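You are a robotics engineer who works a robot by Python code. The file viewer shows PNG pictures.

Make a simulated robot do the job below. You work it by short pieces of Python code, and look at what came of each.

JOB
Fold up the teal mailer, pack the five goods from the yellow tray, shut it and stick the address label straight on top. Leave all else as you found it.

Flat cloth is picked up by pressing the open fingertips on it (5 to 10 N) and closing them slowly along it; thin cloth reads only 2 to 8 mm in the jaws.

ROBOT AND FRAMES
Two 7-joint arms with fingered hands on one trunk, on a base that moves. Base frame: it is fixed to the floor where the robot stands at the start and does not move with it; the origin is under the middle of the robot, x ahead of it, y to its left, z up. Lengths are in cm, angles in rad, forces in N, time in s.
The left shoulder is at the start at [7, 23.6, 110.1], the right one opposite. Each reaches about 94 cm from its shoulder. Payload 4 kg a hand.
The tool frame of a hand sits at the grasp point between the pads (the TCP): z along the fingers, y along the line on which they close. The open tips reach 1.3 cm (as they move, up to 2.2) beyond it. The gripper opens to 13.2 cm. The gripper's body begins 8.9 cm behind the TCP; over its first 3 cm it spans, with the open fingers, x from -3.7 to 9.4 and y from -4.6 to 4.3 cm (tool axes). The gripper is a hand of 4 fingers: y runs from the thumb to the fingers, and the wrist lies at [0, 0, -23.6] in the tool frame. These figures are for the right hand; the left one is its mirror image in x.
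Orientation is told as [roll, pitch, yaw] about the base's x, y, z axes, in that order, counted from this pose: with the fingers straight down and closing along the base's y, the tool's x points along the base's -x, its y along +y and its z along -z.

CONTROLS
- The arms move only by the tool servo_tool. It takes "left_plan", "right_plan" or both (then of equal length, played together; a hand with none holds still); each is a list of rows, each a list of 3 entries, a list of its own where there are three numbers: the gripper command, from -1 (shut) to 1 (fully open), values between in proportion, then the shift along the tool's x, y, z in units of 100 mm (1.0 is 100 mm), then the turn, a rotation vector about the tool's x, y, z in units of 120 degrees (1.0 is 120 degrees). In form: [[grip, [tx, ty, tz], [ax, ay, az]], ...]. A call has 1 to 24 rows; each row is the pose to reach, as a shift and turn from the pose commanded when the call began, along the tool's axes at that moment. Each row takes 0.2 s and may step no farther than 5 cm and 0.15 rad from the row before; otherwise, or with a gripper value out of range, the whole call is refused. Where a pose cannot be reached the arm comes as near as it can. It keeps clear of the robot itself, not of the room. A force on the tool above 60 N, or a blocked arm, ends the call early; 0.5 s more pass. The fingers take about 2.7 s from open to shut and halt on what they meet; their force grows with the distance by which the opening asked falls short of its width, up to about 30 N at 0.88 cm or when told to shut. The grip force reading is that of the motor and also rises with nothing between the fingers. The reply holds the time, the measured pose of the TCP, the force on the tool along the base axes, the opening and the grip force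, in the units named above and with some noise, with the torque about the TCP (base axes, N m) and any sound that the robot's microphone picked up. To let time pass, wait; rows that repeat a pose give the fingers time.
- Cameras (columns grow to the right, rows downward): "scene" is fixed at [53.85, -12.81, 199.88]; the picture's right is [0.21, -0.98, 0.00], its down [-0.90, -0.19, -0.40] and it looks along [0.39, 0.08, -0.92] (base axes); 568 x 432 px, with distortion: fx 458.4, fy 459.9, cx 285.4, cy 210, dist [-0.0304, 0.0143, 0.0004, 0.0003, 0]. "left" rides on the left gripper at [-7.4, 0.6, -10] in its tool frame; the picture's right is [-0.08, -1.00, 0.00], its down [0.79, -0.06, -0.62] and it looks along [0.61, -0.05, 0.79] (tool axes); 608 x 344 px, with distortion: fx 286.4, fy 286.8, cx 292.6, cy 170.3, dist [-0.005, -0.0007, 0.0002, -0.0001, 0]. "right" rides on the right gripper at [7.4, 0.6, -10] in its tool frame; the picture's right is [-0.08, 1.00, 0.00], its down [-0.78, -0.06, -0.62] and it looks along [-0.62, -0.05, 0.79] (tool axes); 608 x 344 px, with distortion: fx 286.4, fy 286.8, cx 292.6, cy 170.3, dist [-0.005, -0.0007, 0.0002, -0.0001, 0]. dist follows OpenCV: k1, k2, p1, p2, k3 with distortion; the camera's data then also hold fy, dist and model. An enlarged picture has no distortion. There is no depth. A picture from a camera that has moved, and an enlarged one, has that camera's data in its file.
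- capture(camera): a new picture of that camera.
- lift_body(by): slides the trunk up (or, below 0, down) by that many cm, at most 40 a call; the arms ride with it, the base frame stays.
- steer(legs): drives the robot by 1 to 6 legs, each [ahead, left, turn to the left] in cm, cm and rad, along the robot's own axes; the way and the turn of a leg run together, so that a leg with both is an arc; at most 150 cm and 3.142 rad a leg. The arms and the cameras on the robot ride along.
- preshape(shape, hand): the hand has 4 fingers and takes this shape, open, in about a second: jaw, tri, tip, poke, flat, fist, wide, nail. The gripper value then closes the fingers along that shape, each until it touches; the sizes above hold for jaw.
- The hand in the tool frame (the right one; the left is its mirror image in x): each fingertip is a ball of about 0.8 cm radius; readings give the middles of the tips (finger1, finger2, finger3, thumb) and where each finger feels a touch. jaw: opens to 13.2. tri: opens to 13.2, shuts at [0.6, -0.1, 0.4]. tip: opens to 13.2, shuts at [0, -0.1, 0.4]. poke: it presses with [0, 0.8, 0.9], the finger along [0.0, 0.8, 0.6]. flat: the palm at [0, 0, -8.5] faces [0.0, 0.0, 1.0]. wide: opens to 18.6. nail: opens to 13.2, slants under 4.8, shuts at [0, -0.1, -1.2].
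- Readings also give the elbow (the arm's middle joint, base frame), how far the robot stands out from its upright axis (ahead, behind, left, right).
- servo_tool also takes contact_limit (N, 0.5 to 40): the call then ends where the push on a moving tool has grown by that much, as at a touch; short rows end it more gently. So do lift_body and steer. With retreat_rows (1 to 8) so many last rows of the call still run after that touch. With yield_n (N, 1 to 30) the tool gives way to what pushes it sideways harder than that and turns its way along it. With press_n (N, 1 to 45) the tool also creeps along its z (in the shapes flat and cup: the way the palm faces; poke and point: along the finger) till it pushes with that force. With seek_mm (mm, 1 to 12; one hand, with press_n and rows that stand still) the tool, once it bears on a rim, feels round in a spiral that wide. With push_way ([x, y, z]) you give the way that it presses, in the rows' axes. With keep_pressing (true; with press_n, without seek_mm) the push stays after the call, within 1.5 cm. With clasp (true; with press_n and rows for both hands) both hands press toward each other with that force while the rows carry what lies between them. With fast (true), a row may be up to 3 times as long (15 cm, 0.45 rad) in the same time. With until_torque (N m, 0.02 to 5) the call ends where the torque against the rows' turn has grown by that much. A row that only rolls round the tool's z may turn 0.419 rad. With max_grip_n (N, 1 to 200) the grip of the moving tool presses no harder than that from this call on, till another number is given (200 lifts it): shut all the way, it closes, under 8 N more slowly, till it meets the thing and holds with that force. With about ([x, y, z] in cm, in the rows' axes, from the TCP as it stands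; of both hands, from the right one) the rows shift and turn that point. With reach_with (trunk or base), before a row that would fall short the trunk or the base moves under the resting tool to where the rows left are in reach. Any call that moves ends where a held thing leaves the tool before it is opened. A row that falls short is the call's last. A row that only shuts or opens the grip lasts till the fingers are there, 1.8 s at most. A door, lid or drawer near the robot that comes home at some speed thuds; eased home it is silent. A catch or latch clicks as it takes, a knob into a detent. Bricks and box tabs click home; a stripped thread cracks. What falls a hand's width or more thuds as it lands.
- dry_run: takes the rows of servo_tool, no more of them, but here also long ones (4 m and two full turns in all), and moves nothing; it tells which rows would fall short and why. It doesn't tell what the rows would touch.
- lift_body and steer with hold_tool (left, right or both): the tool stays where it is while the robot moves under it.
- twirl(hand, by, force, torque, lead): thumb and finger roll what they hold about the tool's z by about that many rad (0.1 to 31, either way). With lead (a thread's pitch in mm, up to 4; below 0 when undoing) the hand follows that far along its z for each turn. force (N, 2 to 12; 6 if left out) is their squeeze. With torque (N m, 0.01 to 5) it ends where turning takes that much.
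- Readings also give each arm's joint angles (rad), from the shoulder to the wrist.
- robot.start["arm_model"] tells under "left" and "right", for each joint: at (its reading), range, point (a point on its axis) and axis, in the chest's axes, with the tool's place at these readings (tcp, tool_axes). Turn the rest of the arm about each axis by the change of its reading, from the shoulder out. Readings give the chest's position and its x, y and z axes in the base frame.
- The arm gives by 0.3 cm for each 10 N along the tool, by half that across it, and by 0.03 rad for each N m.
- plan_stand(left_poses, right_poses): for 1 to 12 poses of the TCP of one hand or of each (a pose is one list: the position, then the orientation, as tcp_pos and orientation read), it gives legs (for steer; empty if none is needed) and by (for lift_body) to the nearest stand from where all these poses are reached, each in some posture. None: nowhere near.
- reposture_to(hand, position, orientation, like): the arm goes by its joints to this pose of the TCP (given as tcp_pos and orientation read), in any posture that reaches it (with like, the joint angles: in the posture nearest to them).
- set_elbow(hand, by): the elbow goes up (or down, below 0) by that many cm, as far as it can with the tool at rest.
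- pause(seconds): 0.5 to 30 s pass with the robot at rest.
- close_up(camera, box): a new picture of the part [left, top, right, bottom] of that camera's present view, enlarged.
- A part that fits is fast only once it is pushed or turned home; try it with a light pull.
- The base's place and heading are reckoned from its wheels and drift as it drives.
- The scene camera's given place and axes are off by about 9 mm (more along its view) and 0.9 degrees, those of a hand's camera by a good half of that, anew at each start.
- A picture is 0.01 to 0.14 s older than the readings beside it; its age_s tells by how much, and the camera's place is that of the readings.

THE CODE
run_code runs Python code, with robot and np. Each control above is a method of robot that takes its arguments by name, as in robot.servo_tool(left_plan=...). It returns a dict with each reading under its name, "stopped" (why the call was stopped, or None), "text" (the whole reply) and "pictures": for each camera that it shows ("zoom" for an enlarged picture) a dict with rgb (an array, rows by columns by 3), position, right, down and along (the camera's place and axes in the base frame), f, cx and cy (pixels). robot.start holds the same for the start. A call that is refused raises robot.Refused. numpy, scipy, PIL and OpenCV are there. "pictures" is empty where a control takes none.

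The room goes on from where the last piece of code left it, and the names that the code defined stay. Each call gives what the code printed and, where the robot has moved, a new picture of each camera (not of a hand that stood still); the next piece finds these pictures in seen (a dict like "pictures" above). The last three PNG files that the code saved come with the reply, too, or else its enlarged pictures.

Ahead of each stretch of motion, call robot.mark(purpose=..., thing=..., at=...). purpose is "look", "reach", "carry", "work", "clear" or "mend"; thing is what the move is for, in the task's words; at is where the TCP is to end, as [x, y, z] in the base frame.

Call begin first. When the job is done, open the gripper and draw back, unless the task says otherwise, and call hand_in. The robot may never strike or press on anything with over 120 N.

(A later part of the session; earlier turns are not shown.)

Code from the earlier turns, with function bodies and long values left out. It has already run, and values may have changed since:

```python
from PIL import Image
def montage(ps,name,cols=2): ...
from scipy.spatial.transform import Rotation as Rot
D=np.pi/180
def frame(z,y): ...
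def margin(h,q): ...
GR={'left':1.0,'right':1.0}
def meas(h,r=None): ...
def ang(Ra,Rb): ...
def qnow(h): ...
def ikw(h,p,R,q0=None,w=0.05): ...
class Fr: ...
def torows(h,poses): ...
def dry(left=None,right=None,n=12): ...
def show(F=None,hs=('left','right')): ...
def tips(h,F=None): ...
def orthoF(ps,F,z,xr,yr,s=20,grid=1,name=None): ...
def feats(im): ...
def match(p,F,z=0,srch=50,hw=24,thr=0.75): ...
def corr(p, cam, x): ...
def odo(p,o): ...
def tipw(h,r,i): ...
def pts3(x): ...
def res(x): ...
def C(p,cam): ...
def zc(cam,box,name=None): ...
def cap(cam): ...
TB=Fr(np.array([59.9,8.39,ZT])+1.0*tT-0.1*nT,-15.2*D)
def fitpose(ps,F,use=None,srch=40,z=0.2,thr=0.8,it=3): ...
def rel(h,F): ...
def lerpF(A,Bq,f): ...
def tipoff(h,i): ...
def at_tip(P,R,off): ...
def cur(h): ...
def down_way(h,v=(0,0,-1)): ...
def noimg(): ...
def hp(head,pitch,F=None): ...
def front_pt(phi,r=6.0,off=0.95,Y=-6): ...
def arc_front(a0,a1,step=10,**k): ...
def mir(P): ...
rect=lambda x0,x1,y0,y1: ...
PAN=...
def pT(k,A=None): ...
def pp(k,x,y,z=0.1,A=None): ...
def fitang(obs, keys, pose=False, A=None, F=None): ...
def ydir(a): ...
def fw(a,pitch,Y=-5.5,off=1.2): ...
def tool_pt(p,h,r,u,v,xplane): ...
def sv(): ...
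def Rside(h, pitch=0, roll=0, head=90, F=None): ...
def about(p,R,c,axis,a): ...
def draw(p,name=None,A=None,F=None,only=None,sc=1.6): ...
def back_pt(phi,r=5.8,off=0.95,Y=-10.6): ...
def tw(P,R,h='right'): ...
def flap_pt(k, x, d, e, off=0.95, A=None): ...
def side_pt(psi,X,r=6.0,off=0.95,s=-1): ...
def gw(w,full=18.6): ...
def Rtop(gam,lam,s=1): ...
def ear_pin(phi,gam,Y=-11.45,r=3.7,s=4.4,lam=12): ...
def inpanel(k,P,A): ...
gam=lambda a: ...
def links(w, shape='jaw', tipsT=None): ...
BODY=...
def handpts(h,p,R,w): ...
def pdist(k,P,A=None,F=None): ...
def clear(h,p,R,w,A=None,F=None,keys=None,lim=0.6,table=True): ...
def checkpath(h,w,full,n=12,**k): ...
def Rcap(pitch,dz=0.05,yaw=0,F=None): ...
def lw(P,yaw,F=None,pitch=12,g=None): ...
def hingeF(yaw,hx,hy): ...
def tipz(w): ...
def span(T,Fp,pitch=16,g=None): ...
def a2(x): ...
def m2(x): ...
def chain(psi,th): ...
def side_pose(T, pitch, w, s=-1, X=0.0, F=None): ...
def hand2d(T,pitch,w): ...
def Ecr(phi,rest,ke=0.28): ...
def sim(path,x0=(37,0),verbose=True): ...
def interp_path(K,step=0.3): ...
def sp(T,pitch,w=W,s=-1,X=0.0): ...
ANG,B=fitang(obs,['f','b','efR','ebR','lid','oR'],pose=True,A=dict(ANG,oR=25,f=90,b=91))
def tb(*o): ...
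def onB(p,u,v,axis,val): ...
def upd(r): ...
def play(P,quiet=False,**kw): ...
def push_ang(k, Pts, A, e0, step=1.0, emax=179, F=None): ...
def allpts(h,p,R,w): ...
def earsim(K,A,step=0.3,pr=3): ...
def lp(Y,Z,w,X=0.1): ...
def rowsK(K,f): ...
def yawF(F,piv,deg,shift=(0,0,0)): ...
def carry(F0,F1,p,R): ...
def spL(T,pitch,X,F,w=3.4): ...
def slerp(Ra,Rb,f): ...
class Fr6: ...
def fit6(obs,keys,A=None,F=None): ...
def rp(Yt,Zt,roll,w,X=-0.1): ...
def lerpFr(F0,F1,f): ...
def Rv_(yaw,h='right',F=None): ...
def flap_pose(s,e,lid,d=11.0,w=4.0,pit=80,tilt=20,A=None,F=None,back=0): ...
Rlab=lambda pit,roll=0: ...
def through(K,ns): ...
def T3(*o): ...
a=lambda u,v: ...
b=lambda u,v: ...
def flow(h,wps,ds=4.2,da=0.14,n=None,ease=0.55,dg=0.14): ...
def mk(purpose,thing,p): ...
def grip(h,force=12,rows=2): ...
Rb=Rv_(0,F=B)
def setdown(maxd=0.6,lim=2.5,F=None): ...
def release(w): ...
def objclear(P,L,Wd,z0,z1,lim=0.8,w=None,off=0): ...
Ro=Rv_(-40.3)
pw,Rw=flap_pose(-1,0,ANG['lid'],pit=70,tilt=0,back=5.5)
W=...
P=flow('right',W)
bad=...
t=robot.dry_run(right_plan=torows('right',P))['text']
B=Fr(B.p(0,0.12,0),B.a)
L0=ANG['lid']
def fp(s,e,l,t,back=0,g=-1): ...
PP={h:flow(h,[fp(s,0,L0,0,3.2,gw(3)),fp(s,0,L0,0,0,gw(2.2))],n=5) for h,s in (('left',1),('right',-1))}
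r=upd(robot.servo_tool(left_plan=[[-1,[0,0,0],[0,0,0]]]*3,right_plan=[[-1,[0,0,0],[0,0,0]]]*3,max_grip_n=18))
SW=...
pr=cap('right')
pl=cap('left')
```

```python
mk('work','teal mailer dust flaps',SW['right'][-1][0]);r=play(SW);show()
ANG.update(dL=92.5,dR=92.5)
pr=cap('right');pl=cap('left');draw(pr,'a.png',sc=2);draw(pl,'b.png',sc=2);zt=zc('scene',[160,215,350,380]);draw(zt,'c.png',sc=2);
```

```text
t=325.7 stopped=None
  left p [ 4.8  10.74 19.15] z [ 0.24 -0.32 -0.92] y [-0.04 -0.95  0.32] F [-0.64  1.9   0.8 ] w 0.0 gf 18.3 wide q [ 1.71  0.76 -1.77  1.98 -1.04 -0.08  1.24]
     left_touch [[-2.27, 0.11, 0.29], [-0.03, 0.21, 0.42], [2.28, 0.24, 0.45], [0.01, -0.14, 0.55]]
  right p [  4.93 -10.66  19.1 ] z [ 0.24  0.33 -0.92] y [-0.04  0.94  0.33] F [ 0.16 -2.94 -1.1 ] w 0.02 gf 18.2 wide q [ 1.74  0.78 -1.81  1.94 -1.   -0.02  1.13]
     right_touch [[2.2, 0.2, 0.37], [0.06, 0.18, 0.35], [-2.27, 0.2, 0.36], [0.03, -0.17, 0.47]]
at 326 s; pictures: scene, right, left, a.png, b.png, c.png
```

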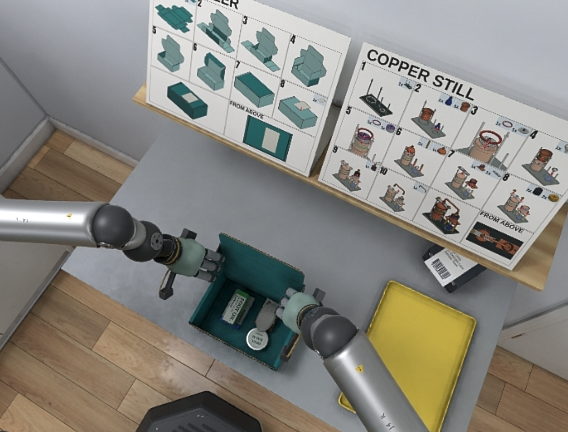

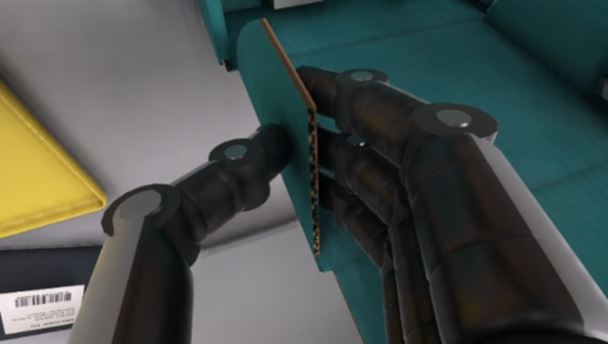

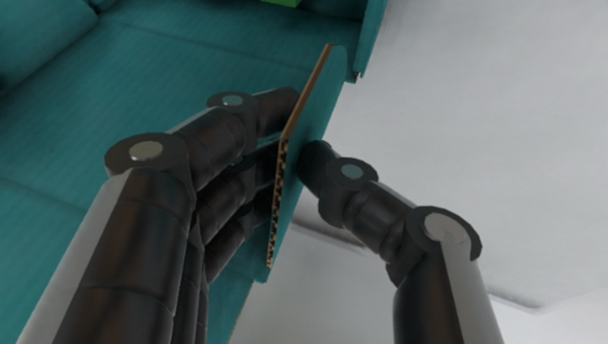

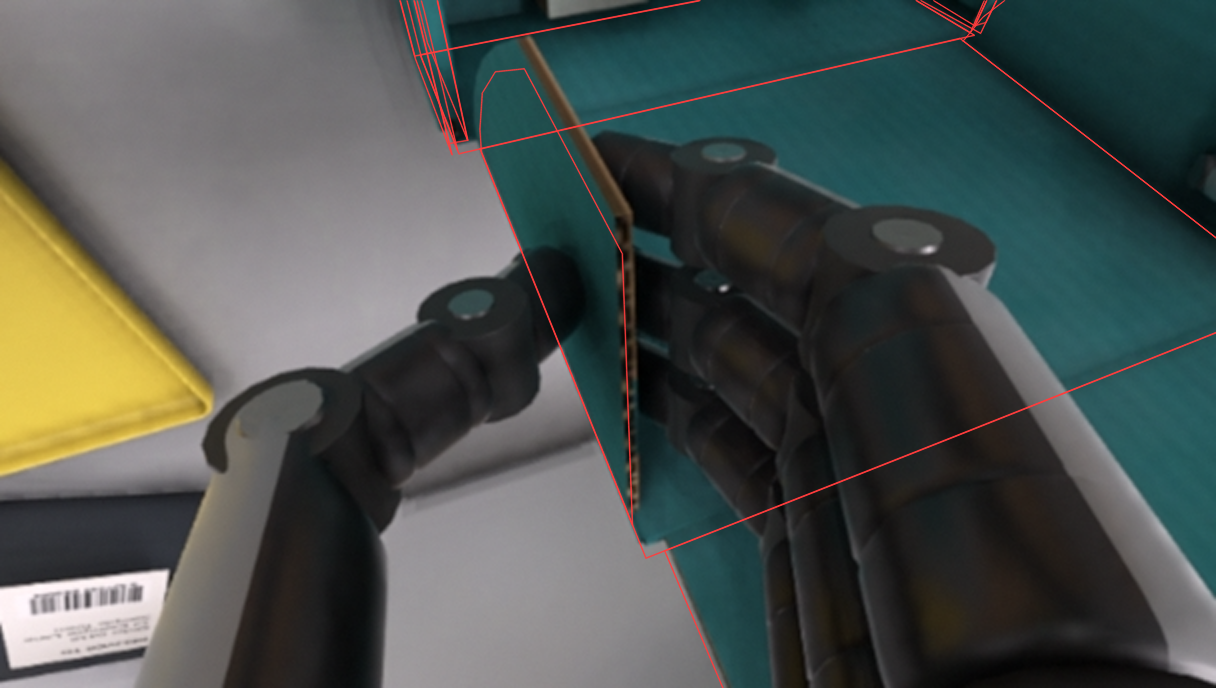

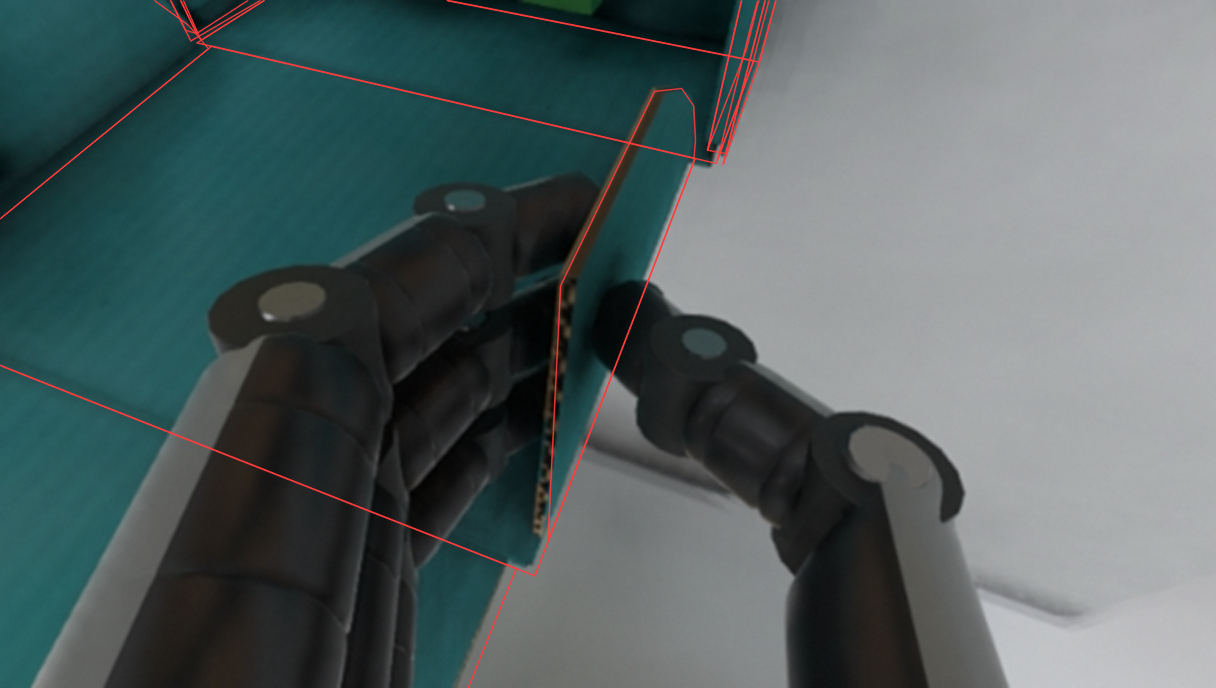

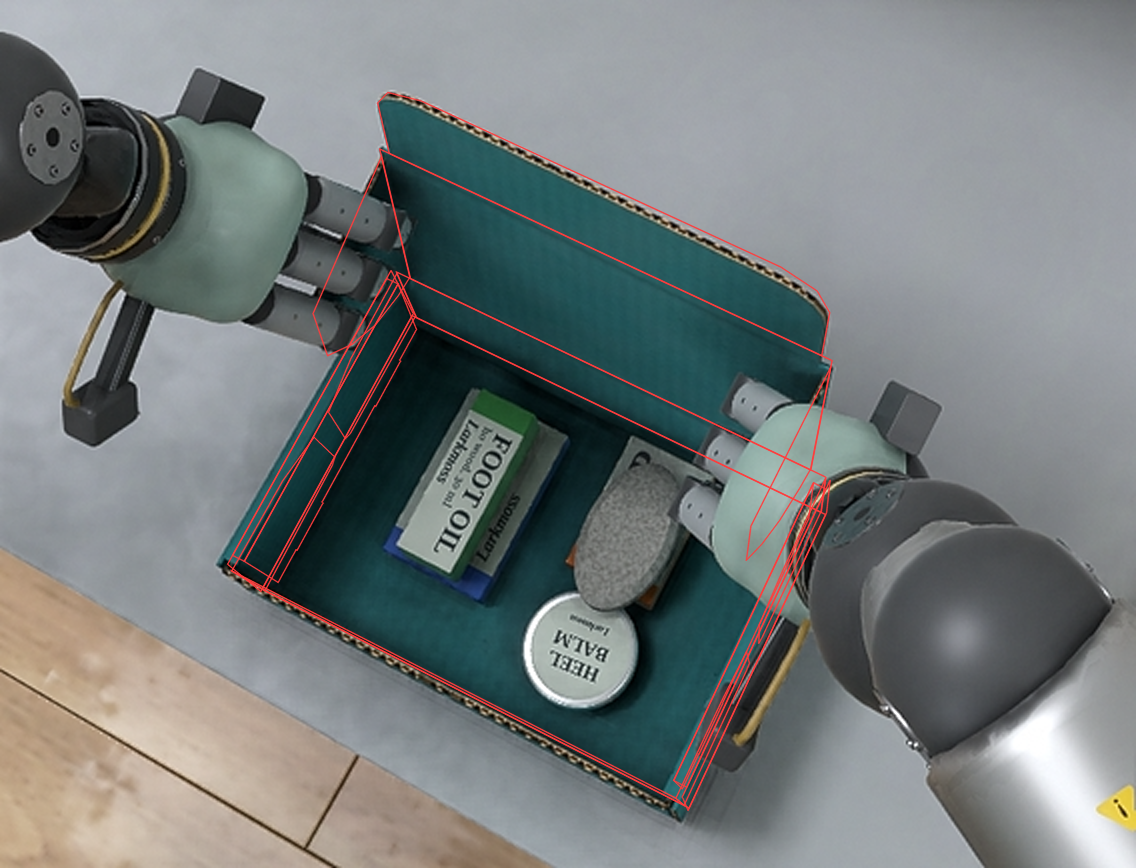

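```python
h2=lambda u,v:(u/2-.25,v/2-.25)
obs=[(pr,'dR',27.4,-17.6,*h2(627,213)),(pr,'dR',22.1,-17.6,*h2(526,36)),(pr,'lid',30.6,-10.72,*h2(643,544)),(pr,'b',15.5,-11.5,*h2(453,142)),
(pl,'dL',27.4,17.6,*h2(570,278)),(pl,'dL',22.1,17.6,*h2(658,89)),(pl,'lid',30.6,10.72,*h2(531,567)),(pl,'b',15.5,11.5,*h2(712,165)),
(zt,'f',-15.42,11.5,*h2(227,568)),(zt,'f',-15.42,-11.5,*h2(678,808))]
A2,B4=fitang(obs,['f','b','lid','dL','dR'],pose=True);print(B.inv(B4.o),(B4.a-B.a)/D)
for h in ('left','right'): print(B4.inv(meas(h)[0]),B4.inv(cur(h)[0]))
hinge=pp('b',15.5,0,0.1,A2);print('hinge',hinge,'lambda',180-A2['b']-A2['lid'])
def lower(h,deg,inw=0.0):
    p,R=C0[h];Rr=Rot.from_rotvec(B4.R@np.array([0,-deg*D,0])).as_matrix();c=B4.p(hinge);s=1 if h=='left' else -1
    return (c+Rr@(p-c)-s*inw*B4.R[:,1],Rr@R,-1)
C0={h:cur(h) for h in ('left','right')}
LW={h:[lower(h,d,0.15*min(1,d/6)) for d in (2,6,11,16,21,26,31,36,41,45,48)] for h in C0}
print(robot.dry_run(left_plan=torows('left',LW['left']),right_plan=torows('right',LW['right']))['text'])
for h in LW: print(clear(h,*LW[h][-1][:2],0.2,dict(A2,lid=A2['lid']+48),B4,keys=['lid','tuck','f','oL','oR','sL','sR','iL','iR'],lim=1.5),B4.inv(LW[h][-1][0]))
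```

```text
{'f': np.float64(96.8), 'b': np.float64(79.6), 'lid': np.float64(5.2), 'dL': np.float64(92.0), 'dR': np.float64(93.7)} res cm [ 0.01  0.1   0.03  0.13 -0.22  0.14 -0.04  0.01 -0.04 -0.18  0.14 -0.1  -0.05  0.02  0.02 -0.08  0.01 -0.13 -0.62 -0.19] (array([11.13, -3.66,  0.  ]), np.float64(0.9493283814543584))
[-1.37  0.1   0.  ] -1.3500890544152044
[ 5.91 10.79 19.15] [ 5.93 10.75 19.12]
[  6.55 -10.61  19.1 ] [  6.54 -10.56  19.12]
hinge [9.09 0.   7.79] lambda 95.17016160930838
every row is in reach
left fingertips at the last pose, as now bent (base frame): [[70.2, 12.7, 90.9], [71.3, 12.5, 93.0], [72.3, 12.3, 95.0], [71.8, 13.9, 92.8]]
right fingertips at the last pose, as now bent (base frame): [[65.7, -5.8, 91.3], [66.7, -6.1, 93.4], [67.8, -6.4, 95.4], [66.6, -7.6, 93.2]]
['f3[0]-lid 1.0'] [-1.44 10.6  13.02]
['f3[0]-lid 0.4', 'f3[5]-tuck 1.2'] [ -1.03 -10.41  13.48]
at 326 s; pictures: scene
```

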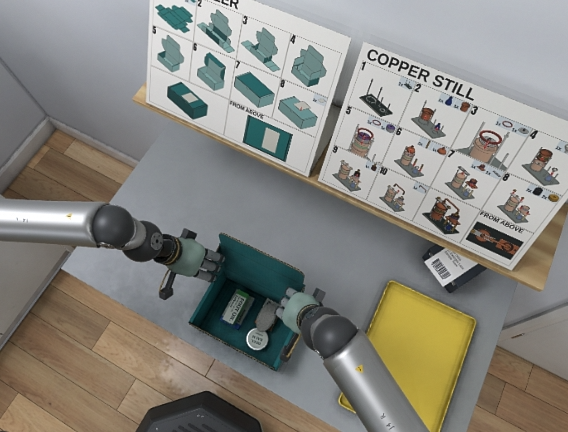

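```python
A2,B4=fitang(obs,['lid','dL','dR'],pose=True,A=dict(ANG,f=87,b=88.5));hinge=pp('b',15.5,0,0.1,A2);print(hinge,B.inv(B4.p(hinge)))
LW={h:[lower(h,d,0.15*min(1,d/6)) for d in (2,6,11,16,21,26,31,36,41,45,48)] for h in C0}
mk('work','teal mailer lid',LW['right'][-1][0]);r=play(LW,contact_limit=12);B=B4;ANG.update(A2);ANG['lid']+=48;show()
pr=cap('right');pl=cap('left');draw(pr,'a.png',sc=2);draw(pl,'b.png',sc=2);zt=zc('scene',[160,215,350,380]);draw(zt,'c.png',sc=2);
```

```text
{'lid': np.float64(-3.3), 'dL': np.float64(91.8), 'dR': np.float64(93.5)} res cm [ 0.03  0.08 -0.01  0.1  -0.08  0.36 -0.01  0.11 -0.06 -0.18  0.17 -0.12 -0.18  0.24 -0.02  0.01 -0.06 -0.01 -0.68 -0.07] (array([12.34, -3.64,  0.  ]), np.float64(0.973970241811049))
[7.88 0.   7.92] [ 7.72 -0.12  7.92]
t=330.1 stopped=None
  left p [-2.4  10.51 13.38] z [ 0.85 -0.31 -0.43] y [-0.25 -0.95  0.21] F [-1.59  3.41  3.2 ] w 0.0 gf 18.0 wide q [ 0.89  0.85 -2.07  2.32  1.19 -0.85 -0.83]
     left_touch [[-2.23, 0.16, 0.45], [0.01, 0.26, 0.26], [2.31, 0.09, 0.27], [0.0, -0.2, 0.5]]
  right p [ -2.16 -10.54  13.54] z [ 0.84  0.33 -0.44] y [-0.28  0.94  0.17] F [-0.38 -1.75 -0.7 ] w 0.02 gf 18.0 wide q [ 0.9   0.97 -2.    2.33  0.93 -0.8  -0.7 ]
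     right_touch [[2.23, 0.11, 0.33], [0.06, 0.23, 0.35], [-2.25, 0.08, 0.27], [0.04, -0.16, 0.54]]
at 330 s; pictures: scene, right, left, a.png, b.png, c.png
```

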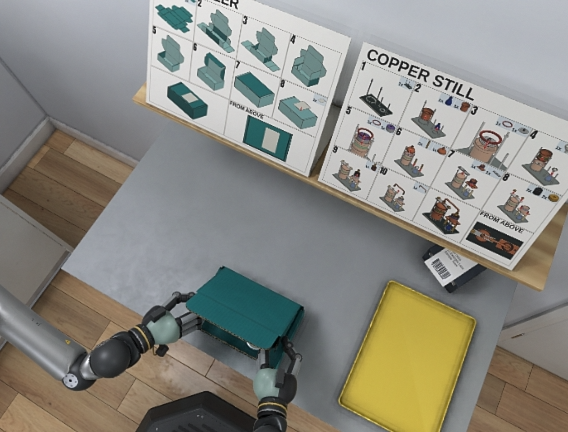

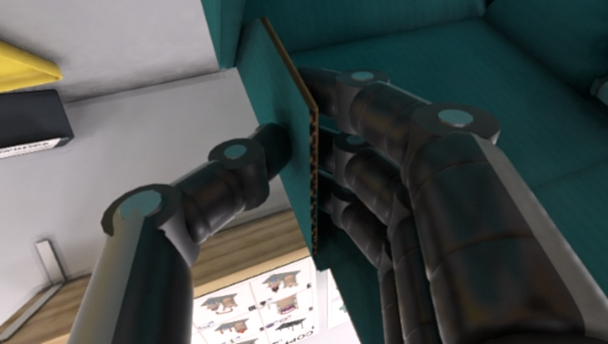

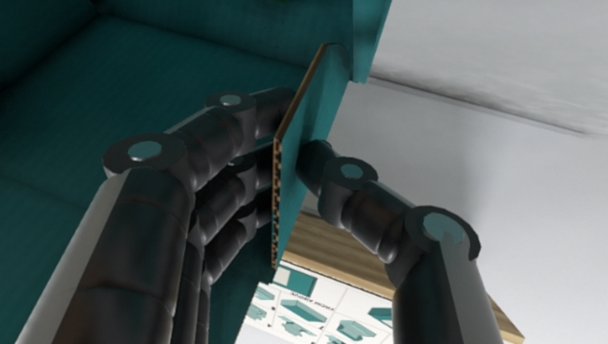

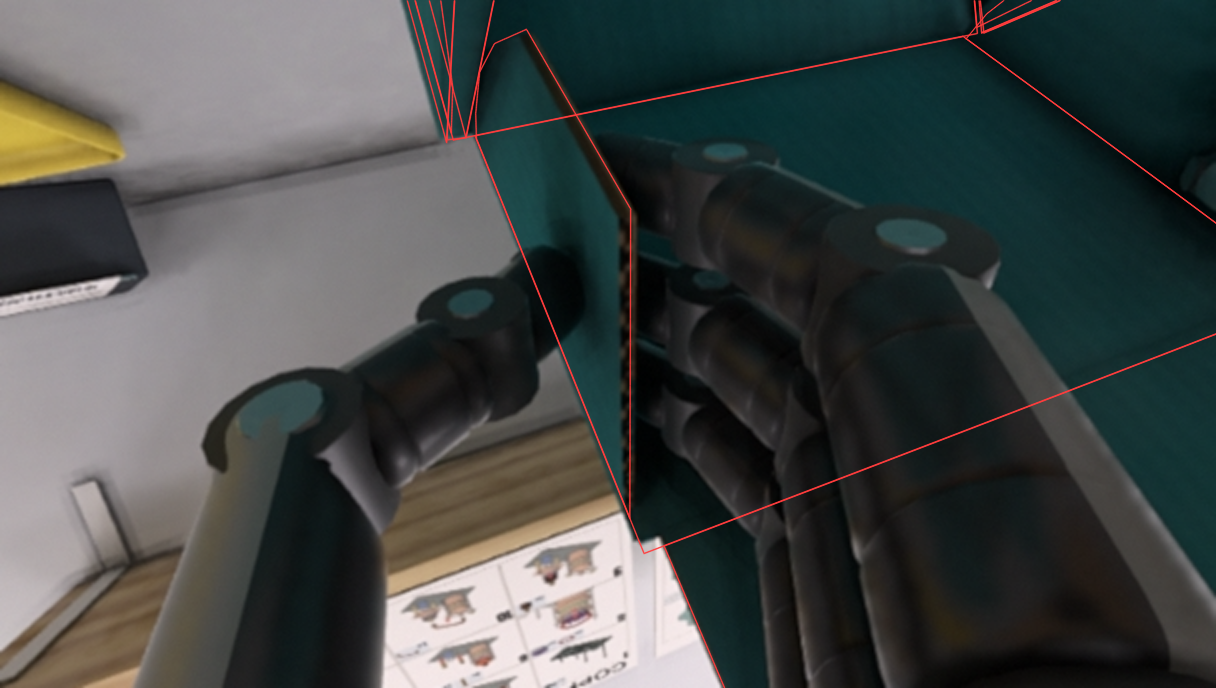

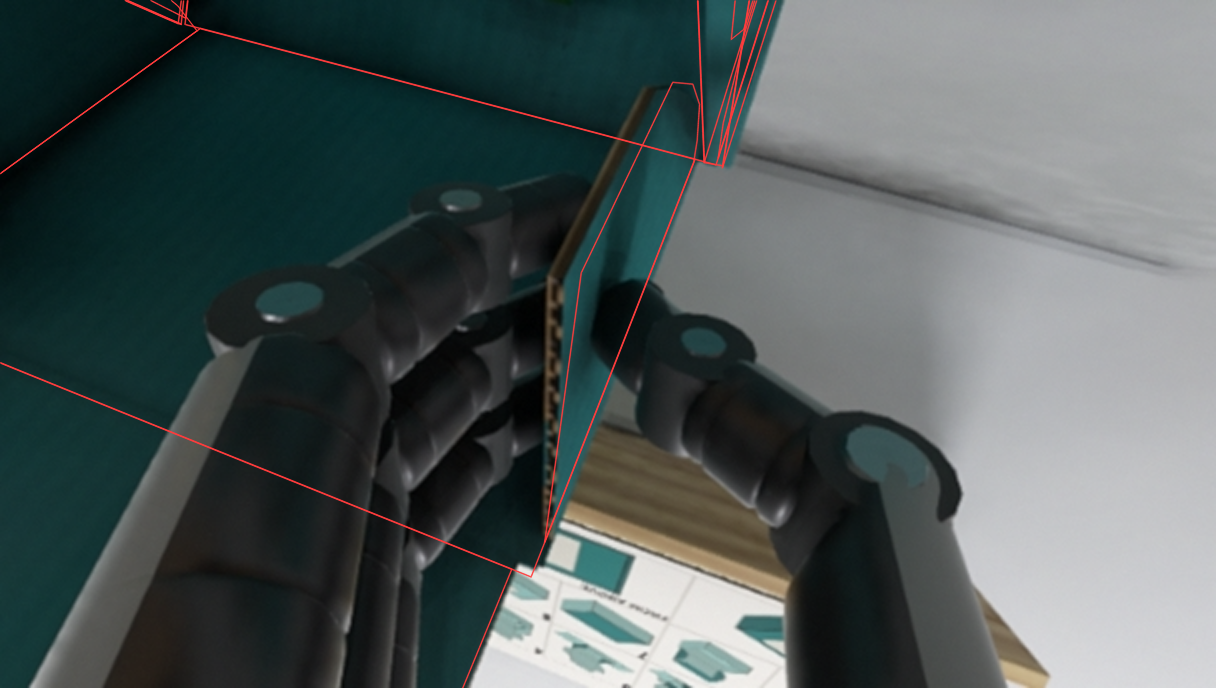

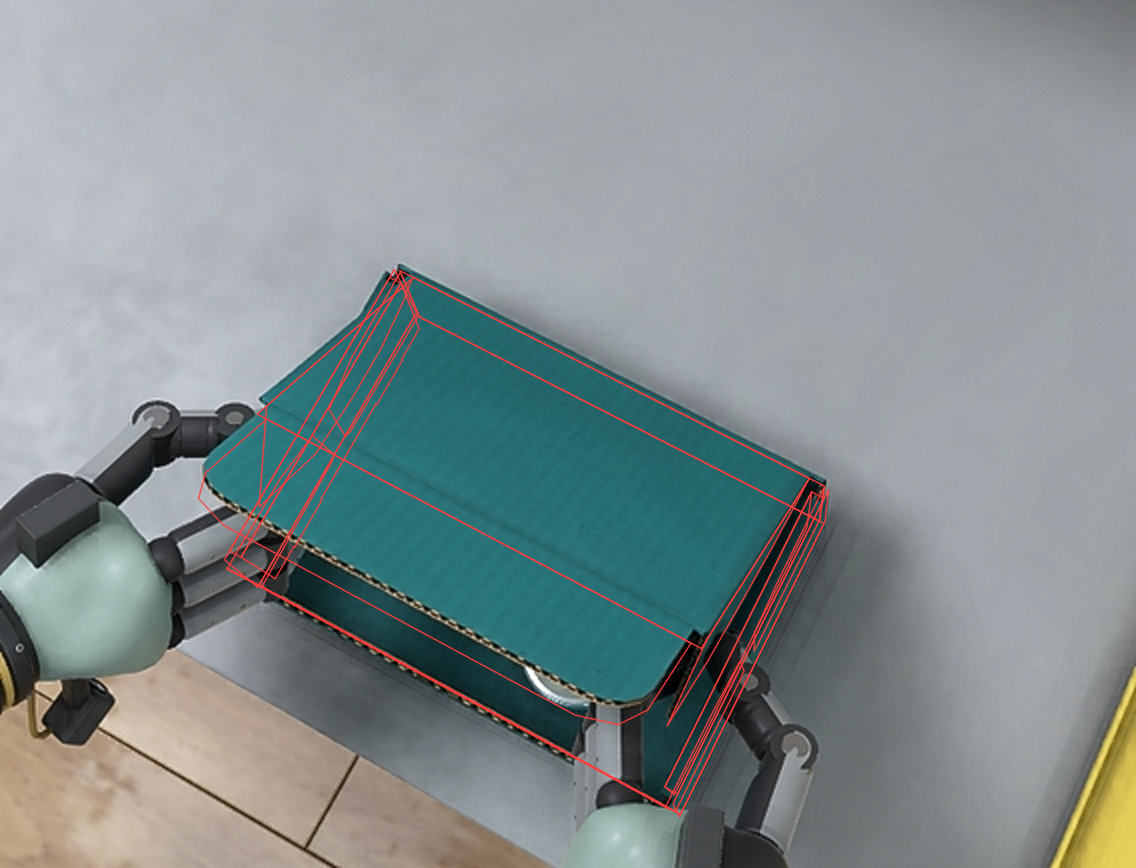

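```python
def Rt_(head,pit,up=1): return B.R@frame(hp(head,pit),(0,0,up))
for dz in (0,-8):
  for up in (1,-1):
    for head in (0,-15,-30):
        q=qnow('left');o=[]
        for (X,Z,pit) in [(-12,19,30),(-6.3,23,35),(-8.5,19,25),(-8.3,14,25),(-8.5,8.5,35),(-5,9,50)]:
            q,e1,e2=ikw('left',B.p(X,0,Z)+[0,0,dz],Rt_(head,pit,up),q);o.append('%.2f%s'%(margin('left',q),'!' if e1>0.1 or e2>0.01 else ''))
            if Z==19: q1=q.round(2)
        print(dz,up,head,o,q1,q.round(2))
Rstop=Rv_(90,F=B)@Rot.from_rotvec([0,0,0]).as_matrix();Rstop=B.R@frame(hp(90,72),(-1,0,0))
print(ikw('right',B.p(13.6,1,2.6),Rstop,[1.88,0.54,-2.12,1.43,-0.99,0.61,-0.62]),clear('right',B.p(13.6,1,2.6),Rstop,1.0,lim=1.0))
```

```text
0 1 0 ['0.00', '0.00!', '0.14', '0.22', '0.21', '0.00'] [-0.32 -0.14 -1.13  2.26  1.32 -0.35 -0.8 ] [-0.2  -0.38 -0.8   2.03  1.47 -0.75 -1.03]
0 1 -15 ['0.00', '0.00', '0.12', '0.23', '0.32', '0.03'] [-0.31  0.06 -1.06  2.4   1.11 -0.62 -0.74] [-0.12 -0.19 -0.83  2.11  1.44 -1.04 -1.1 ]
0 1 -30 ['0.00!', '0.01', '0.05', '0.19', '0.27', '0.30'] [ 0.61  0.56 -1.82  2.45  1.42 -0.93 -0.12] [-0.08  0.2  -0.74  2.21  0.36 -1.33 -0.1 ]
0 -1 0 ['0.00!', '0.00', '0.00!', '0.00', '0.17', '0.30'] [ 1.26  0.26 -2.05  2.32 -0.   -2.01 -1.1 ] [ 0.68  0.42 -1.49  2.12  0.14 -1.71 -1.77]
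0 -1 -15 ['0.03', '0.05', '0.10', '0.12', '0.22', '0.33'] [ 1.54  0.22 -2.32  2.42  0.05 -1.81 -0.98] [ 0.47  0.5  -1.22  2.18 -0.08 -1.5  -1.99]
0 -1 -30 ['0.00!', '0.01', '0.00!', '0.00', '0.28', '0.00'] [ 0.92  0.56 -2.12  2.44  1.47 -0.97 -3.  ] [-0.06  0.25 -0.72  2.21  0.14 -1.33 -3.  ]
-8 1 0 ['0.00', '0.00', '0.16', '0.24', '0.29', '0.17'] [-0.24  0.04 -1.16  2.06  1.3  -0.37 -0.45] [-0.11 -0.1  -0.92  1.85  1.3  -0.87 -0.51]
-8 1 -15 ['0.00', '0.00', '0.25', '0.35', '0.44', '0.53'] [-0.04  0.34 -1.31  2.19  1.22 -0.6  -0.27] [ 0.08  0.27 -1.12  1.96  0.94 -1.14 -0.05]
-8 1 -30 ['0.08', '0.15', '0.26', '0.41', '0.49', '0.48'] [ 0.47  0.65 -1.75  2.25  1.09 -0.75  0.21] [ 0.29  0.56 -1.13  2.04 -0.07 -1.1   0.85]
-8 -1 0 ['0.00', '0.13', '0.03', '0.09', '0.28', '0.47'] [ 1.23  0.14 -2.25  2.13 -0.01 -1.98 -0.89] [ 0.71  0.41 -1.6   1.94 -0.15 -1.54 -1.39]
-8 -1 -15 ['0.01', '0.18', '0.00', '0.00', '0.07', '0.54'] [ 1.53 -0.01 -2.57  2.23  0.13 -1.78 -0.76] [ 1.09  0.38 -1.87  1.97 -0.82 -1.24 -0.64]
-8 -1 -30 ['0.00!', '0.15', '0.10', '0.25', '0.44', '0.48'] [ 0.59  0.63 -1.89  2.24  1.18 -0.78 -2.9 ] [ 0.39  0.59 -1.22  2.04 -0.11 -1.1  -2.17]
(array([ 1.5 ,  0.08, -2.14,  0.95, -0.77,  0.44, -0.52]), np.float64(0.00013464446862624898), np.float64(5.703561217648708e-06)) ['f1[8]-b 0.2', 'f1[10]-lid 0.7', 'f1[0]-table 0.6', 'f2[8]-b 0.2', 'f2[10]-lid 0.6', 'f3[8]-b 0.2', 'f3[9]-lid 0.4']
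at 330 s; pictures: none, as the robot has not moved
```

```python
for dx in (8,12,16):
    for head in (0,-15):
        q=qnow('left');o=[]
        for (X,Z,pit) in [(-12+0,19,30),(-6.3,23,35),(-8.5,19,25),(-8.3,14,25),(-8.5,8.5,35),(-5,9,50)]:
            q,e1,e2=ikw('left',B.p(X+dx,0,Z),Rt_(head,pit,1),q);o.append('%.2f%s'%(margin('left',q),'!' if e1>0.1 or e2>0.01 else ''))
            if Z==23: q1=q.round(2)
        print(dx,head,o,q1,q.round(2))
    Rh=Rv_(0,F=B)@Rot.from_rotvec([-32*D,0,0]).as_matrix()
    q,e1,e2=ikw('right',B.p(-4+dx,-14.9,7.4),Rh,[1.7,0.78,-1.8,1.9,-1,0,1.1]);print(' holder',q.round(2),margin('right',q),e1)
    q,e1,e2=ikw('right',B.p(13.6+dx,1,2.6),Rstop,[1.88,0.54,-2.12,1.43,-0.99,0.61,-0.62]);print(' stop',q.round(2),margin('right',q),e1)
```

```text
8 0 ['0.00', '0.00!', '0.17', '0.28', '0.28', '0.02'] [-0.01 -0.4  -0.85  2.14  1.47 -0.69 -1.12] [ 0.06 -0.35 -0.7   1.82  1.44 -0.92 -0.93]
8 -15 ['0.00', '0.00', '0.26', '0.36', '0.45', '0.29'] [ 0.01 -0.4  -0.73  2.23  1.47 -0.97 -1.39] [ 0.17  0.   -0.86  1.93  1.18 -1.28 -0.6 ]
 holder [ 1.46  0.82 -1.88  1.6  -0.8   0.32  0.8 ] 0.6700213743618865 6.566207026505362e-05
 stop [ 1.36 -0.21 -2.57  0.27 -0.49  0.94 -0.37] 5.090723398382124e-10 0.5054718581424387
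12 0 ['0.00', '0.00!', '0.22', '0.30', '0.26', '0.09'] [ 0.12 -0.4  -0.77  2.03  1.47 -0.78 -1.08] [ 0.18 -0.31 -0.68  1.7   1.38 -1.01 -0.81]
12 -15 ['0.00', '0.00', '0.34', '0.44', '0.46', '0.43'] [ 0.19 -0.28 -0.72  2.11  1.47 -1.1  -1.21] [ 0.21  0.03 -0.76  1.86  0.77 -1.31 -0.25]
 holder [ 1.47  0.73 -1.88  1.42 -0.81  0.41  0.76] 0.6550410007373287 0.00010478122336878981
 stop [ 1.34 -0.2  -2.57  0.24 -0.41  0.89 -0.33] 2.0341923701039377e-09 2.064182371834885
16 0 ['0.00', '0.00', '0.22', '0.29', '0.25', '0.13'] [ 0.25 -0.4  -0.7   1.89  1.47 -0.86 -1.03] [ 0.29 -0.27 -0.66  1.59  1.26 -1.08 -0.64]
16 -15 ['0.17', '0.47', '0.45', '0.54', '0.63', '0.44'] [ 0.47  0.18 -0.96  2.04  0.96 -1.37 -0.2 ] [ 0.27  0.03 -0.66  1.76  0.36 -1.31  0.07]
 holder [ 1.48  0.62 -1.92  1.22 -0.81  0.51  0.72] 0.6460086168451671 0.00017045071032307921
 stop [ 1.34 -0.19 -2.57  0.22 -0.35  0.83 -0.3 ] 1.3020287070730774e-09 3.830037786507014
at 330 s; pictures: none, as the robot has not moved
```

```python
for (x,y,a) in [(14,-4,20),(16,-4,25),(16,-4,35),(20,-4,25),(16,-9,25),(18,-2,35)]:
    Fq=Fr(TB.p(x,y,0),TB.a+a*D)
    for up in (1,-1):
        q=qnow('right');o=[]
        for (X,Z,pit) in [(-10,21,30),(-6.3,23,35),(-8.5,19,25),(-8.3,14,25),(-8.5,8.5,35),(-5,9,50),(-5,10,25)]:
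            q,e1,e2=ikw('right',Fq.p(X,0,Z),Fq.R@frame(hp(0,pit),(0,0,up)),q);o.append('%.2f%s'%(margin('right',q),'!' if e1>0.1 or e2>0.01 else ''))
            if Z==23: q1=q.round(2)
        print((x,y,a),up,o,q1,q.round(2))
    ql,e1,e2=ikw('left',*carry(B,Fq,*meas('left')));qr,e3,e4=ikw('right',*carry(B,Fq,*meas('right')))
    Rh=Rv_(0,'left',F=Fq)@Rot.from_rotvec([-32*D,0,0]).as_matrix();qh,e5,e6=ikw('left',Fq.p(-4,14.9,7.4),Rh,[1.7,0.78,-1.8,1.9,-1,0,1.1])
    print('    carry',round(margin('left',ql),2),round(e1+e2*10,2),round(margin('right',qr),2),round(e3+e4*10,2),'holder',round(margin('left',qh),2))
```

```text
(14, -4, 20) 1 ['0.00!', '0.00!', '0.04', '0.16', '0.25', '0.32', '0.33'] [-0.19 -0.4  -0.72  2.49  1.47 -1.05 -1.64] [-0.07  0.49 -1.    2.18  0.7  -0.68  0.06]
(14, -4, 20) -1 ['0.00!', '0.01', '0.00', '0.00', '0.00', '0.33', '0.03'] [ 0.09  0.23 -0.45  2.51 -1.01 -1.49 -1.88] [ 1.62  0.02 -2.54  2.18 -0.78 -1.58  0.1 ]
    carry 0.0 0.0 0.38 0.0 holder 0.35
(16, -4, 25) 1 ['0.00!', '0.00', '0.07', '0.19', '0.28', '0.38', '0.35'] [ 0.46  0.44 -1.22  2.45  1.47 -1.41 -0.56] [-0.14  0.47 -0.76  2.16  0.33 -0.67  0.19]
(16, -4, 25) -1 ['0.00!', '0.00', '0.00', '0.08', '0.23', '0.00', '0.00'] [-0.06  0.2  -0.53  2.47  0.04 -1.37 -3.  ] [-0.2   0.4  -0.68  2.16  0.26 -0.66 -3.  ]
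    carry 0.0 0.0 0.49 0.0 holder 0.35
(16, -4, 35) 1 ['0.00!', '0.06', '0.09', '0.21', '0.29', '0.37', '0.38'] [ 1.62  0.9  -1.97  2.45 -0.4  -0.88  1.94] [ 0.96  0.85 -1.99  2.14  0.64 -0.66  0.9 ]
(16, -4, 35) -1 ['0.00', '0.06', '0.06', '0.06', '0.08', '0.28', '0.19'] [ 2.04  0.65 -2.49  2.46 -0.05 -0.87 -1.09] [ 1.26  0.71 -2.38  2.12  0.84 -0.72 -2.11]
    carry 0.0 0.0 0.57 0.0 holder 0.25
(20, -4, 25) 1 ['0.06', '0.16', '0.17', '0.27', '0.36', '0.47', '0.43'] [ 1.13  0.74 -1.33  2.35 -1.01 -1.07  2.22] [ 1.09  0.66 -2.14  2.05  0.84 -0.89  0.97]
(20, -4, 25) -1 ['0.07', '0.15', '0.17', '0.19', '0.34', '0.47', '0.34'] [ 1.72  0.66 -1.98  2.36 -0.71 -1.   -0.68] [ 1.16  0.63 -2.22  2.05  0.87 -0.91 -2.12]
    carry 0.0 0.0 0.61 0.0 holder 0.47
(16, -9, 25) 1 ['0.00!', '0.00!', '0.03', '0.16', '0.24', '0.31', '0.33'] [ 1.42  0.96 -1.72  2.51 -0.69 -1.04  2.15] [ 0.55  0.9  -1.6   2.19  0.72 -0.7   0.65]
(16, -9, 25) -1 ['0.00!', '0.00!', '0.02', '0.15', '0.23', '0.32', '0.32'] [ 0.96  0.94 -1.19  2.51 -0.94 -1.05 -1.05] [ 0.13  0.83 -1.08  2.2   0.48 -0.65 -2.63]
    carry 0.0 0.0 0.52 0.0 holder 0.37
(18, -2, 35) 1 ['0.06', '0.14', '0.14', '0.26', '0.34', '0.45', '0.43'] [ 1.34  0.86 -1.62  2.38 -0.61 -0.88  1.93] [ 0.8   0.81 -1.73  2.08  0.47 -0.66  0.88]
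(18, -2, 35) -1 ['0.06', '0.13', '0.15', '0.27', '0.34', '0.44', '0.44'] [ 1.68  0.79 -2.01  2.38 -0.42 -0.86 -1.11] [ 1.08  0.76 -2.07  2.07  0.63 -0.7  -2.13]
    carry 0.0 0.0 0.58 0.0 holder 0.3
at 330 s; pictures: none, as the robot has not moved
```

```python
def Rs_(head,pit,tilt,F=None): return (F or B).R@frame(hp(head,pit),(np.sin(tilt*D),0,np.cos(tilt*D)))
def tipclear(p,R,w,A,lim=0.6,F=None,keys=None):
    L=links(w);Lo=links(18.5);out=[]
    H={'thumb':L[0],'f2':L[2],'f1':Lo[1],'f3':Lo[3],'body':(np.array([b[0] for b in BODY],float),np.array([b[1] for b in BODY]))}
    for n,(P,r) in H.items():
        P=p+P@R.T
        for k in keys or PAN:
            d=pdist(k,P,A,F)-r;i=int(d.argmin())
            if d[i]<lim: out.append('%s[%d]-%s %.1f'%(n,i,k,d[i]))
        d=TB.inv(P)[:,2]-r
        if d.min()<2: out.append('%s-table %.1f'%(n,d.min()))
    return out
def At(lam,t): return dict(ANG,lid=180-ANG['b']-lam,tuck=t)
def tuck_pinch(lam,t,R,r=5.5,Y=-5.5): return B.p(pp('tuck',30.6+r,Y,0.1,At(lam,t)))-R@np.array([0,-0.1,0.42])
def tuck_push(lam,t,R,w,r=5.4,Y=-5.5): return B.p(pp('tuck',30.6+r,Y,0.1-0.88,At(lam,t)))-R@links(w)[2][0][0]
q=[1.0,0.9,-1.8,1.7,0.2,0.8,0.7]
for lam,t,head,pit,tilt in [(47,0,84,3,40),(47,20,84,3,32),(47,40,84,3,22),(47,55,84,3,15)]:
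    R=Rs_(head,pit,tilt);p=tuck_pinch(lam,t,R);q,e1,e2=ikw('right',p,R,q);print(lam,t,B.inv(p).round(1),round(margin('right',q),2),round(e1,2),tipclear(p,R,0.3,At(lam,t)))
for lam,t,head,pit,tilt,w in [(46,62,80,5,16,1.5),(44,72,74,8,18,3),(40,85,66,12,22,3.5),(35,97,60,15,25,3.5),(30,105,58,15,25,3.5),(27,104,58,15,25,3.5),(24,102,58,15,25,3.5)]:
    R=Rs_(head,pit,tilt);p=tuck_push(lam,t,R,w);q,e1,e2=ikw('right',p,R,q);print(lam,t,B.inv(p).round(1),'tip',pp('tuck',37.9,0,0.1,At(lam,t)).round(2),round(margin('right',q),2),round(e1,2),tipclear(p,R,w,At(lam,t)))
print(q.round(2),pp('f',-15.42,0,0.1))
RstopL=B.R@frame(hp(-90,70),(-1,0,0));pstop=B.p(13.6,-4,2.8)
o=ikw('left',pstop,RstopL,[1.85,0.59,-2.04,1.51,-1.02,0.53,-0.53]);print(o,margin('left',o[0]),clear('left',pstop,RstopL,1.0,lim=0.8))
```

```text
47 0 [-6.1 -5.9 23.1] 0.51 0.0 ['thumb[0]-tuck 0.0', 'f2[0]-tuck 0.0']
47 20 [-7.3 -5.9 21.6] 0.51 0.0 ['thumb[0]-tuck 0.0', 'f2[0]-tuck 0.0']
47 40 [-7.9 -5.9 19.7] 0.53 0.0 ['thumb[0]-tuck 0.0', 'f2[0]-tuck 0.0']
47 55 [-7.9 -5.9 18.3] 0.57 0.0 ['thumb[0]-tuck -0.0', 'f2[0]-tuck -0.0']
46 62 [-8.5 -6.1 16.8] tip [-9.62  0.   16.77] 0.52 0.0 ['f2[0]-tuck -0.0']
44 72 [-9.  -6.1 14.6] tip [-9.42  0.   14.98] 0.48 0.0 ['f2[0]-tuck -0.0']
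40 85 [-9.3 -6.1 12.2] tip [-8.84  0.   12.46] 0.42 0.0 ['f2[0]-tuck -0.0']
35 97 [-9.2 -6.  10.1] tip [-7.91  0.   10.13] 0.4 0.0 ['f2[0]-tuck -0.0', 'f3[5]-lid 0.5', 'f3[5]-tuck 0.5']
30 105 [-8.8 -6.   8.4] tip [-7.08  0.    8.42] 0.45 0.0 ['f2[0]-tuck -0.0', 'f3[6]-lid -0.4', 'f3[6]-tuck -0.4', 'f3[6]-dR 0.3']
27 104 [-9.  -6.   7.6] tip [-7.21  0.    7.66] 0.47 0.0 ['f2[0]-tuck -0.0', 'f3[6]-lid -0.6', 'f3[6]-tuck -0.5', 'f3[6]-dR 0.2']
24 102 [-9.3 -6.   6.8] tip [-7.43  0.    6.92] 0.49 0.0 ['f2[0]-f 0.2', 'f2[0]-tuck -0.0', 'f3[6]-lid -0.7', 'f3[6]-tuck -0.6', 'f3[6]-dR 0.1']
[ 0.7   1.08 -1.84  2.03  0.45  0.1   1.1 ] [-8.09  0.    7.83]
(array([ 1.48,  0.01, -2.11,  0.89, -0.76,  0.43, -0.48]), np.float64(0.00019796824673171655), np.float64(9.908115538355876e-06)) 0.4137751128406385 ['f1[8]-b 0.2', 'f1[10]-lid 0.7', 'f1[0]-table 0.7', 'f2[8]-b 0.2', 'f2[9]-lid 0.5', 'f3[8]-b 0.2', 'f3[9]-lid 0.4']
at 330 s; pictures: none, as the robot has not moved
```

```python
pL,RL=meas('left');pR,RR=meas('right');g3_=gw(2.8)
mk('clear','teal mailer dust flaps',B.p(-11,-19,19))
r=play({'left':[(pL,RL,g3_)],'right':[(pR,RR,g3_)]})
Rr1=Rs_(84,3,40)
WR=[(B.p(-7,-10.6,15.2),RR,g3_),(B.p(-9.6,-13.5,17),slerp(RR,Rr1,0.2),gw(4)),(B.p(-9,-19,21),slerp(RR,Rr1,0.7),gw(7)),(B.p(-6.8,-18,23),Rr1,gw(9))]
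WL=[(B.p(-7,10.6,15.1),RL,g3_),(B.p(-9,14.5,17),slerp(RL,RstopL,0.12),g3_),(B.p(-3,19,18),slerp(RL,RstopL,0.45),gw(2)),(B.p(9,15,15),slerp(RL,RstopL,0.8),gw(1.2)),(B.p(14.5,6,10),RstopL,gw(1))]
n=max(len(flow('left',WL)),len(flow('right',WR)));PP={'left':flow('left',WL,n=n),'right':flow('right',WR,n=n)};print(n)
ANG.update(dL=90,dR=90);bad=False
for h in PP:
    for p,R,g in PP[h]:
        o=clear(h,p,R,(g+1)*9.3,lim=0.3,table=True)
        if o: print(h,B.inv(p).round(1),o)
print(robot.dry_run(left_plan=torows('left',PP['left']),right_plan=torows('right',PP['right']))['text']);show()
zt=zc('scene',[160,215,350,380]);draw(zt,'c.png',sc=1.5);
```

```text
17
left hand would fall short: row 3, 4, 5, 6, 7, 8 (row 3: joint 4, 5 at its end (1 is at the shoulder); short by 1.0 cm and 0.035 rad; another posture of the arm reaches the last pose; with reach_with the robot looks for a place from which the rows are in reach)
right hand would fall short: row 3, 4, 5, 6, 7, 8, 9, 10, 11, 12, 13, 14, 15, 16, 17 (row 3: joint 4 at its end (1 is at the shoulder); short by 0.9 cm and 0.07 rad; another posture of the arm reaches the last pose; with reach_with the robot looks for a place from which the rows are in reach)
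left fingertips at the last pose, as now bent (base frame): [[85.1, 7.2, 88.5], [84.5, 5.1, 89.4], [84.0, 3.0, 90.2], [88.9, 4.1, 89.6]]
right fingertips at the last pose, as now bent (base frame): [[59.8, -12.3, 105.9], [61.5, -12.9, 104.5], [63.0, -13.6, 102.9], [58.6, -12.3, 101.0]]
t=330.8 stopped=None
  left p [-2.45 10.58 13.38] z [ 0.85 -0.31 -0.43] y [-0.25 -0.95  0.21] F [-0.49  0.7   1.5 ] w 0.07 gf 0.1 wide q [ 0.88  0.85 -2.07  2.32  1.19 -0.85 -0.83]
     left_touch [None, [-0.01, 0.17, 0.25], [2.3, 0.2, 0.26], [0.0, -0.32, 0.69]]
  right p [ -2.19 -10.51  13.58] z [ 0.84  0.33 -0.44] y [-0.29  0.94  0.17] F [-0.96 -3.13  1.4 ] w 0.1 gf 0.1 wide q [ 0.9   0.97 -2.01  2.33  0.94 -0.8  -0.7 ]
     right_touch [None, None, None, [-0.01, -0.28, 0.59]]
at 332 s; pictures: scene, right, left, c.png
```

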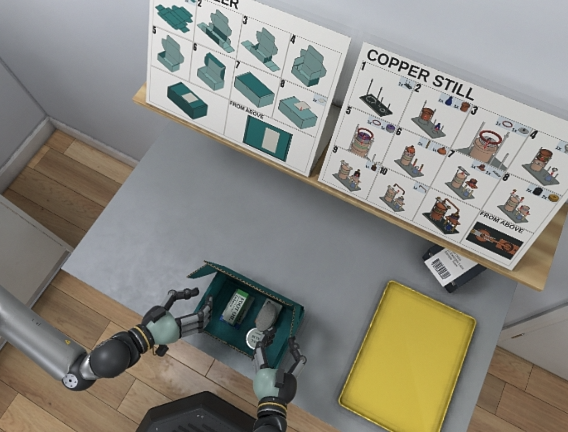

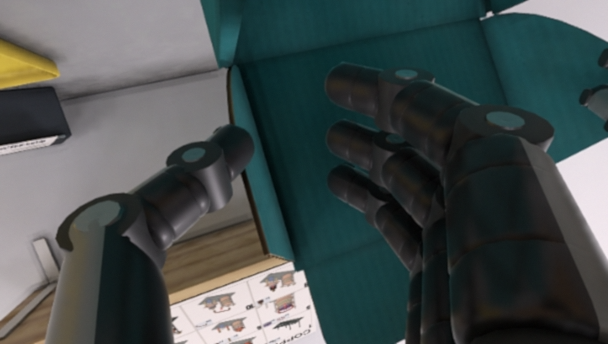

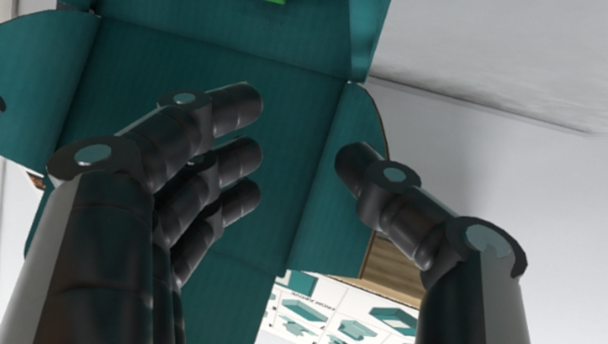

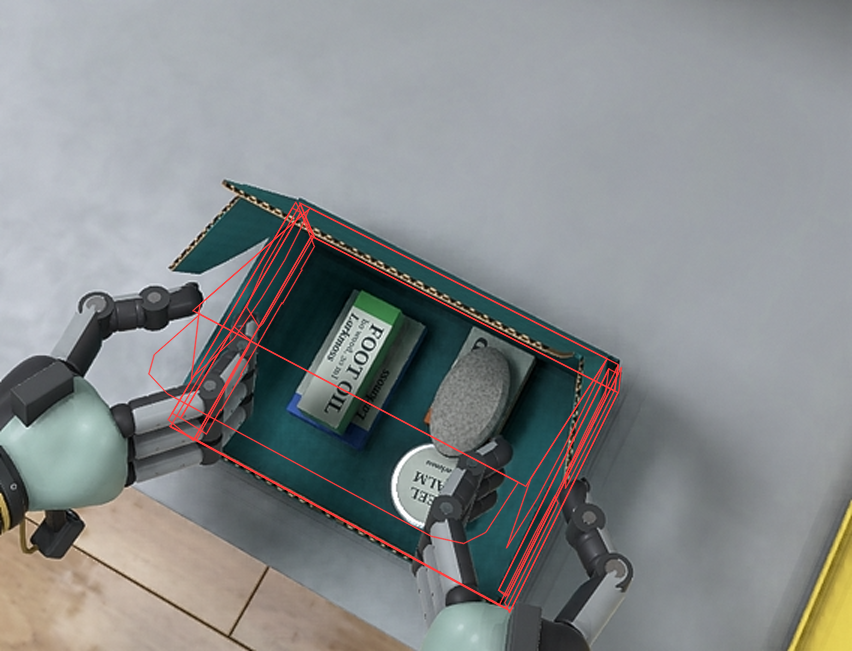

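```python
pr=cap('right');pl=cap('left');z1=zc('left',[310,40,410,130],'a.png');z2=zc('right',[190,30,290,120],'b.png')
zt=zc('scene',[160,215,350,380])
obs=[(pl,'lid',30.6,10.72,279,276),(pl,'dL',27.4,17.6,360,277),(pl,'b',15.5,11.5,368,82),(pr,'lid',30.6,-10.72,296,271),(pr,'dR',27.4,-17.6,270,253),(pr,'b',15.5,-11.5,222,68),(zt,'dL',27.4,17.6,114,179),(zt,'lid',29.8,10.72,160,132),(pr,'b',15.5,11.5,485,15),(pl,'b',15.5,-11.5,97,10)]
A2,B4=fitang(obs,['lid','dL','dR'],pose=True,A=dict(ANG,lid=10,dL=70,dR=70))
montage([draw(pl,None,A2,B4,sc=1.3),draw(pr,None,A2,B4,sc=1.3)],'c.png') if False else Image.fromarray(np.vstack([draw(pl,None,A2,B4,sc=1.6),draw(pr,None,A2,B4,sc=1.6)])).save('c.png')
```

```text
{'lid': np.float64(17.9), 'dL': np.float64(59.3), 'dR': np.float64(75.6)} res cm [ 0.21  0.52 -0.6  -0.06 -0.68  0.1   0.22  0.45 -0.04 -0.14  0.31  0.31 -0.84 -0.3   0.16 -0.08 -0.05  0.35  0.03  0.42] (array([12.65, -3.59,  0.  ]), np.float64(1.256190429442815))
at 332 s; pictures: a.png, b.png, c.png
```

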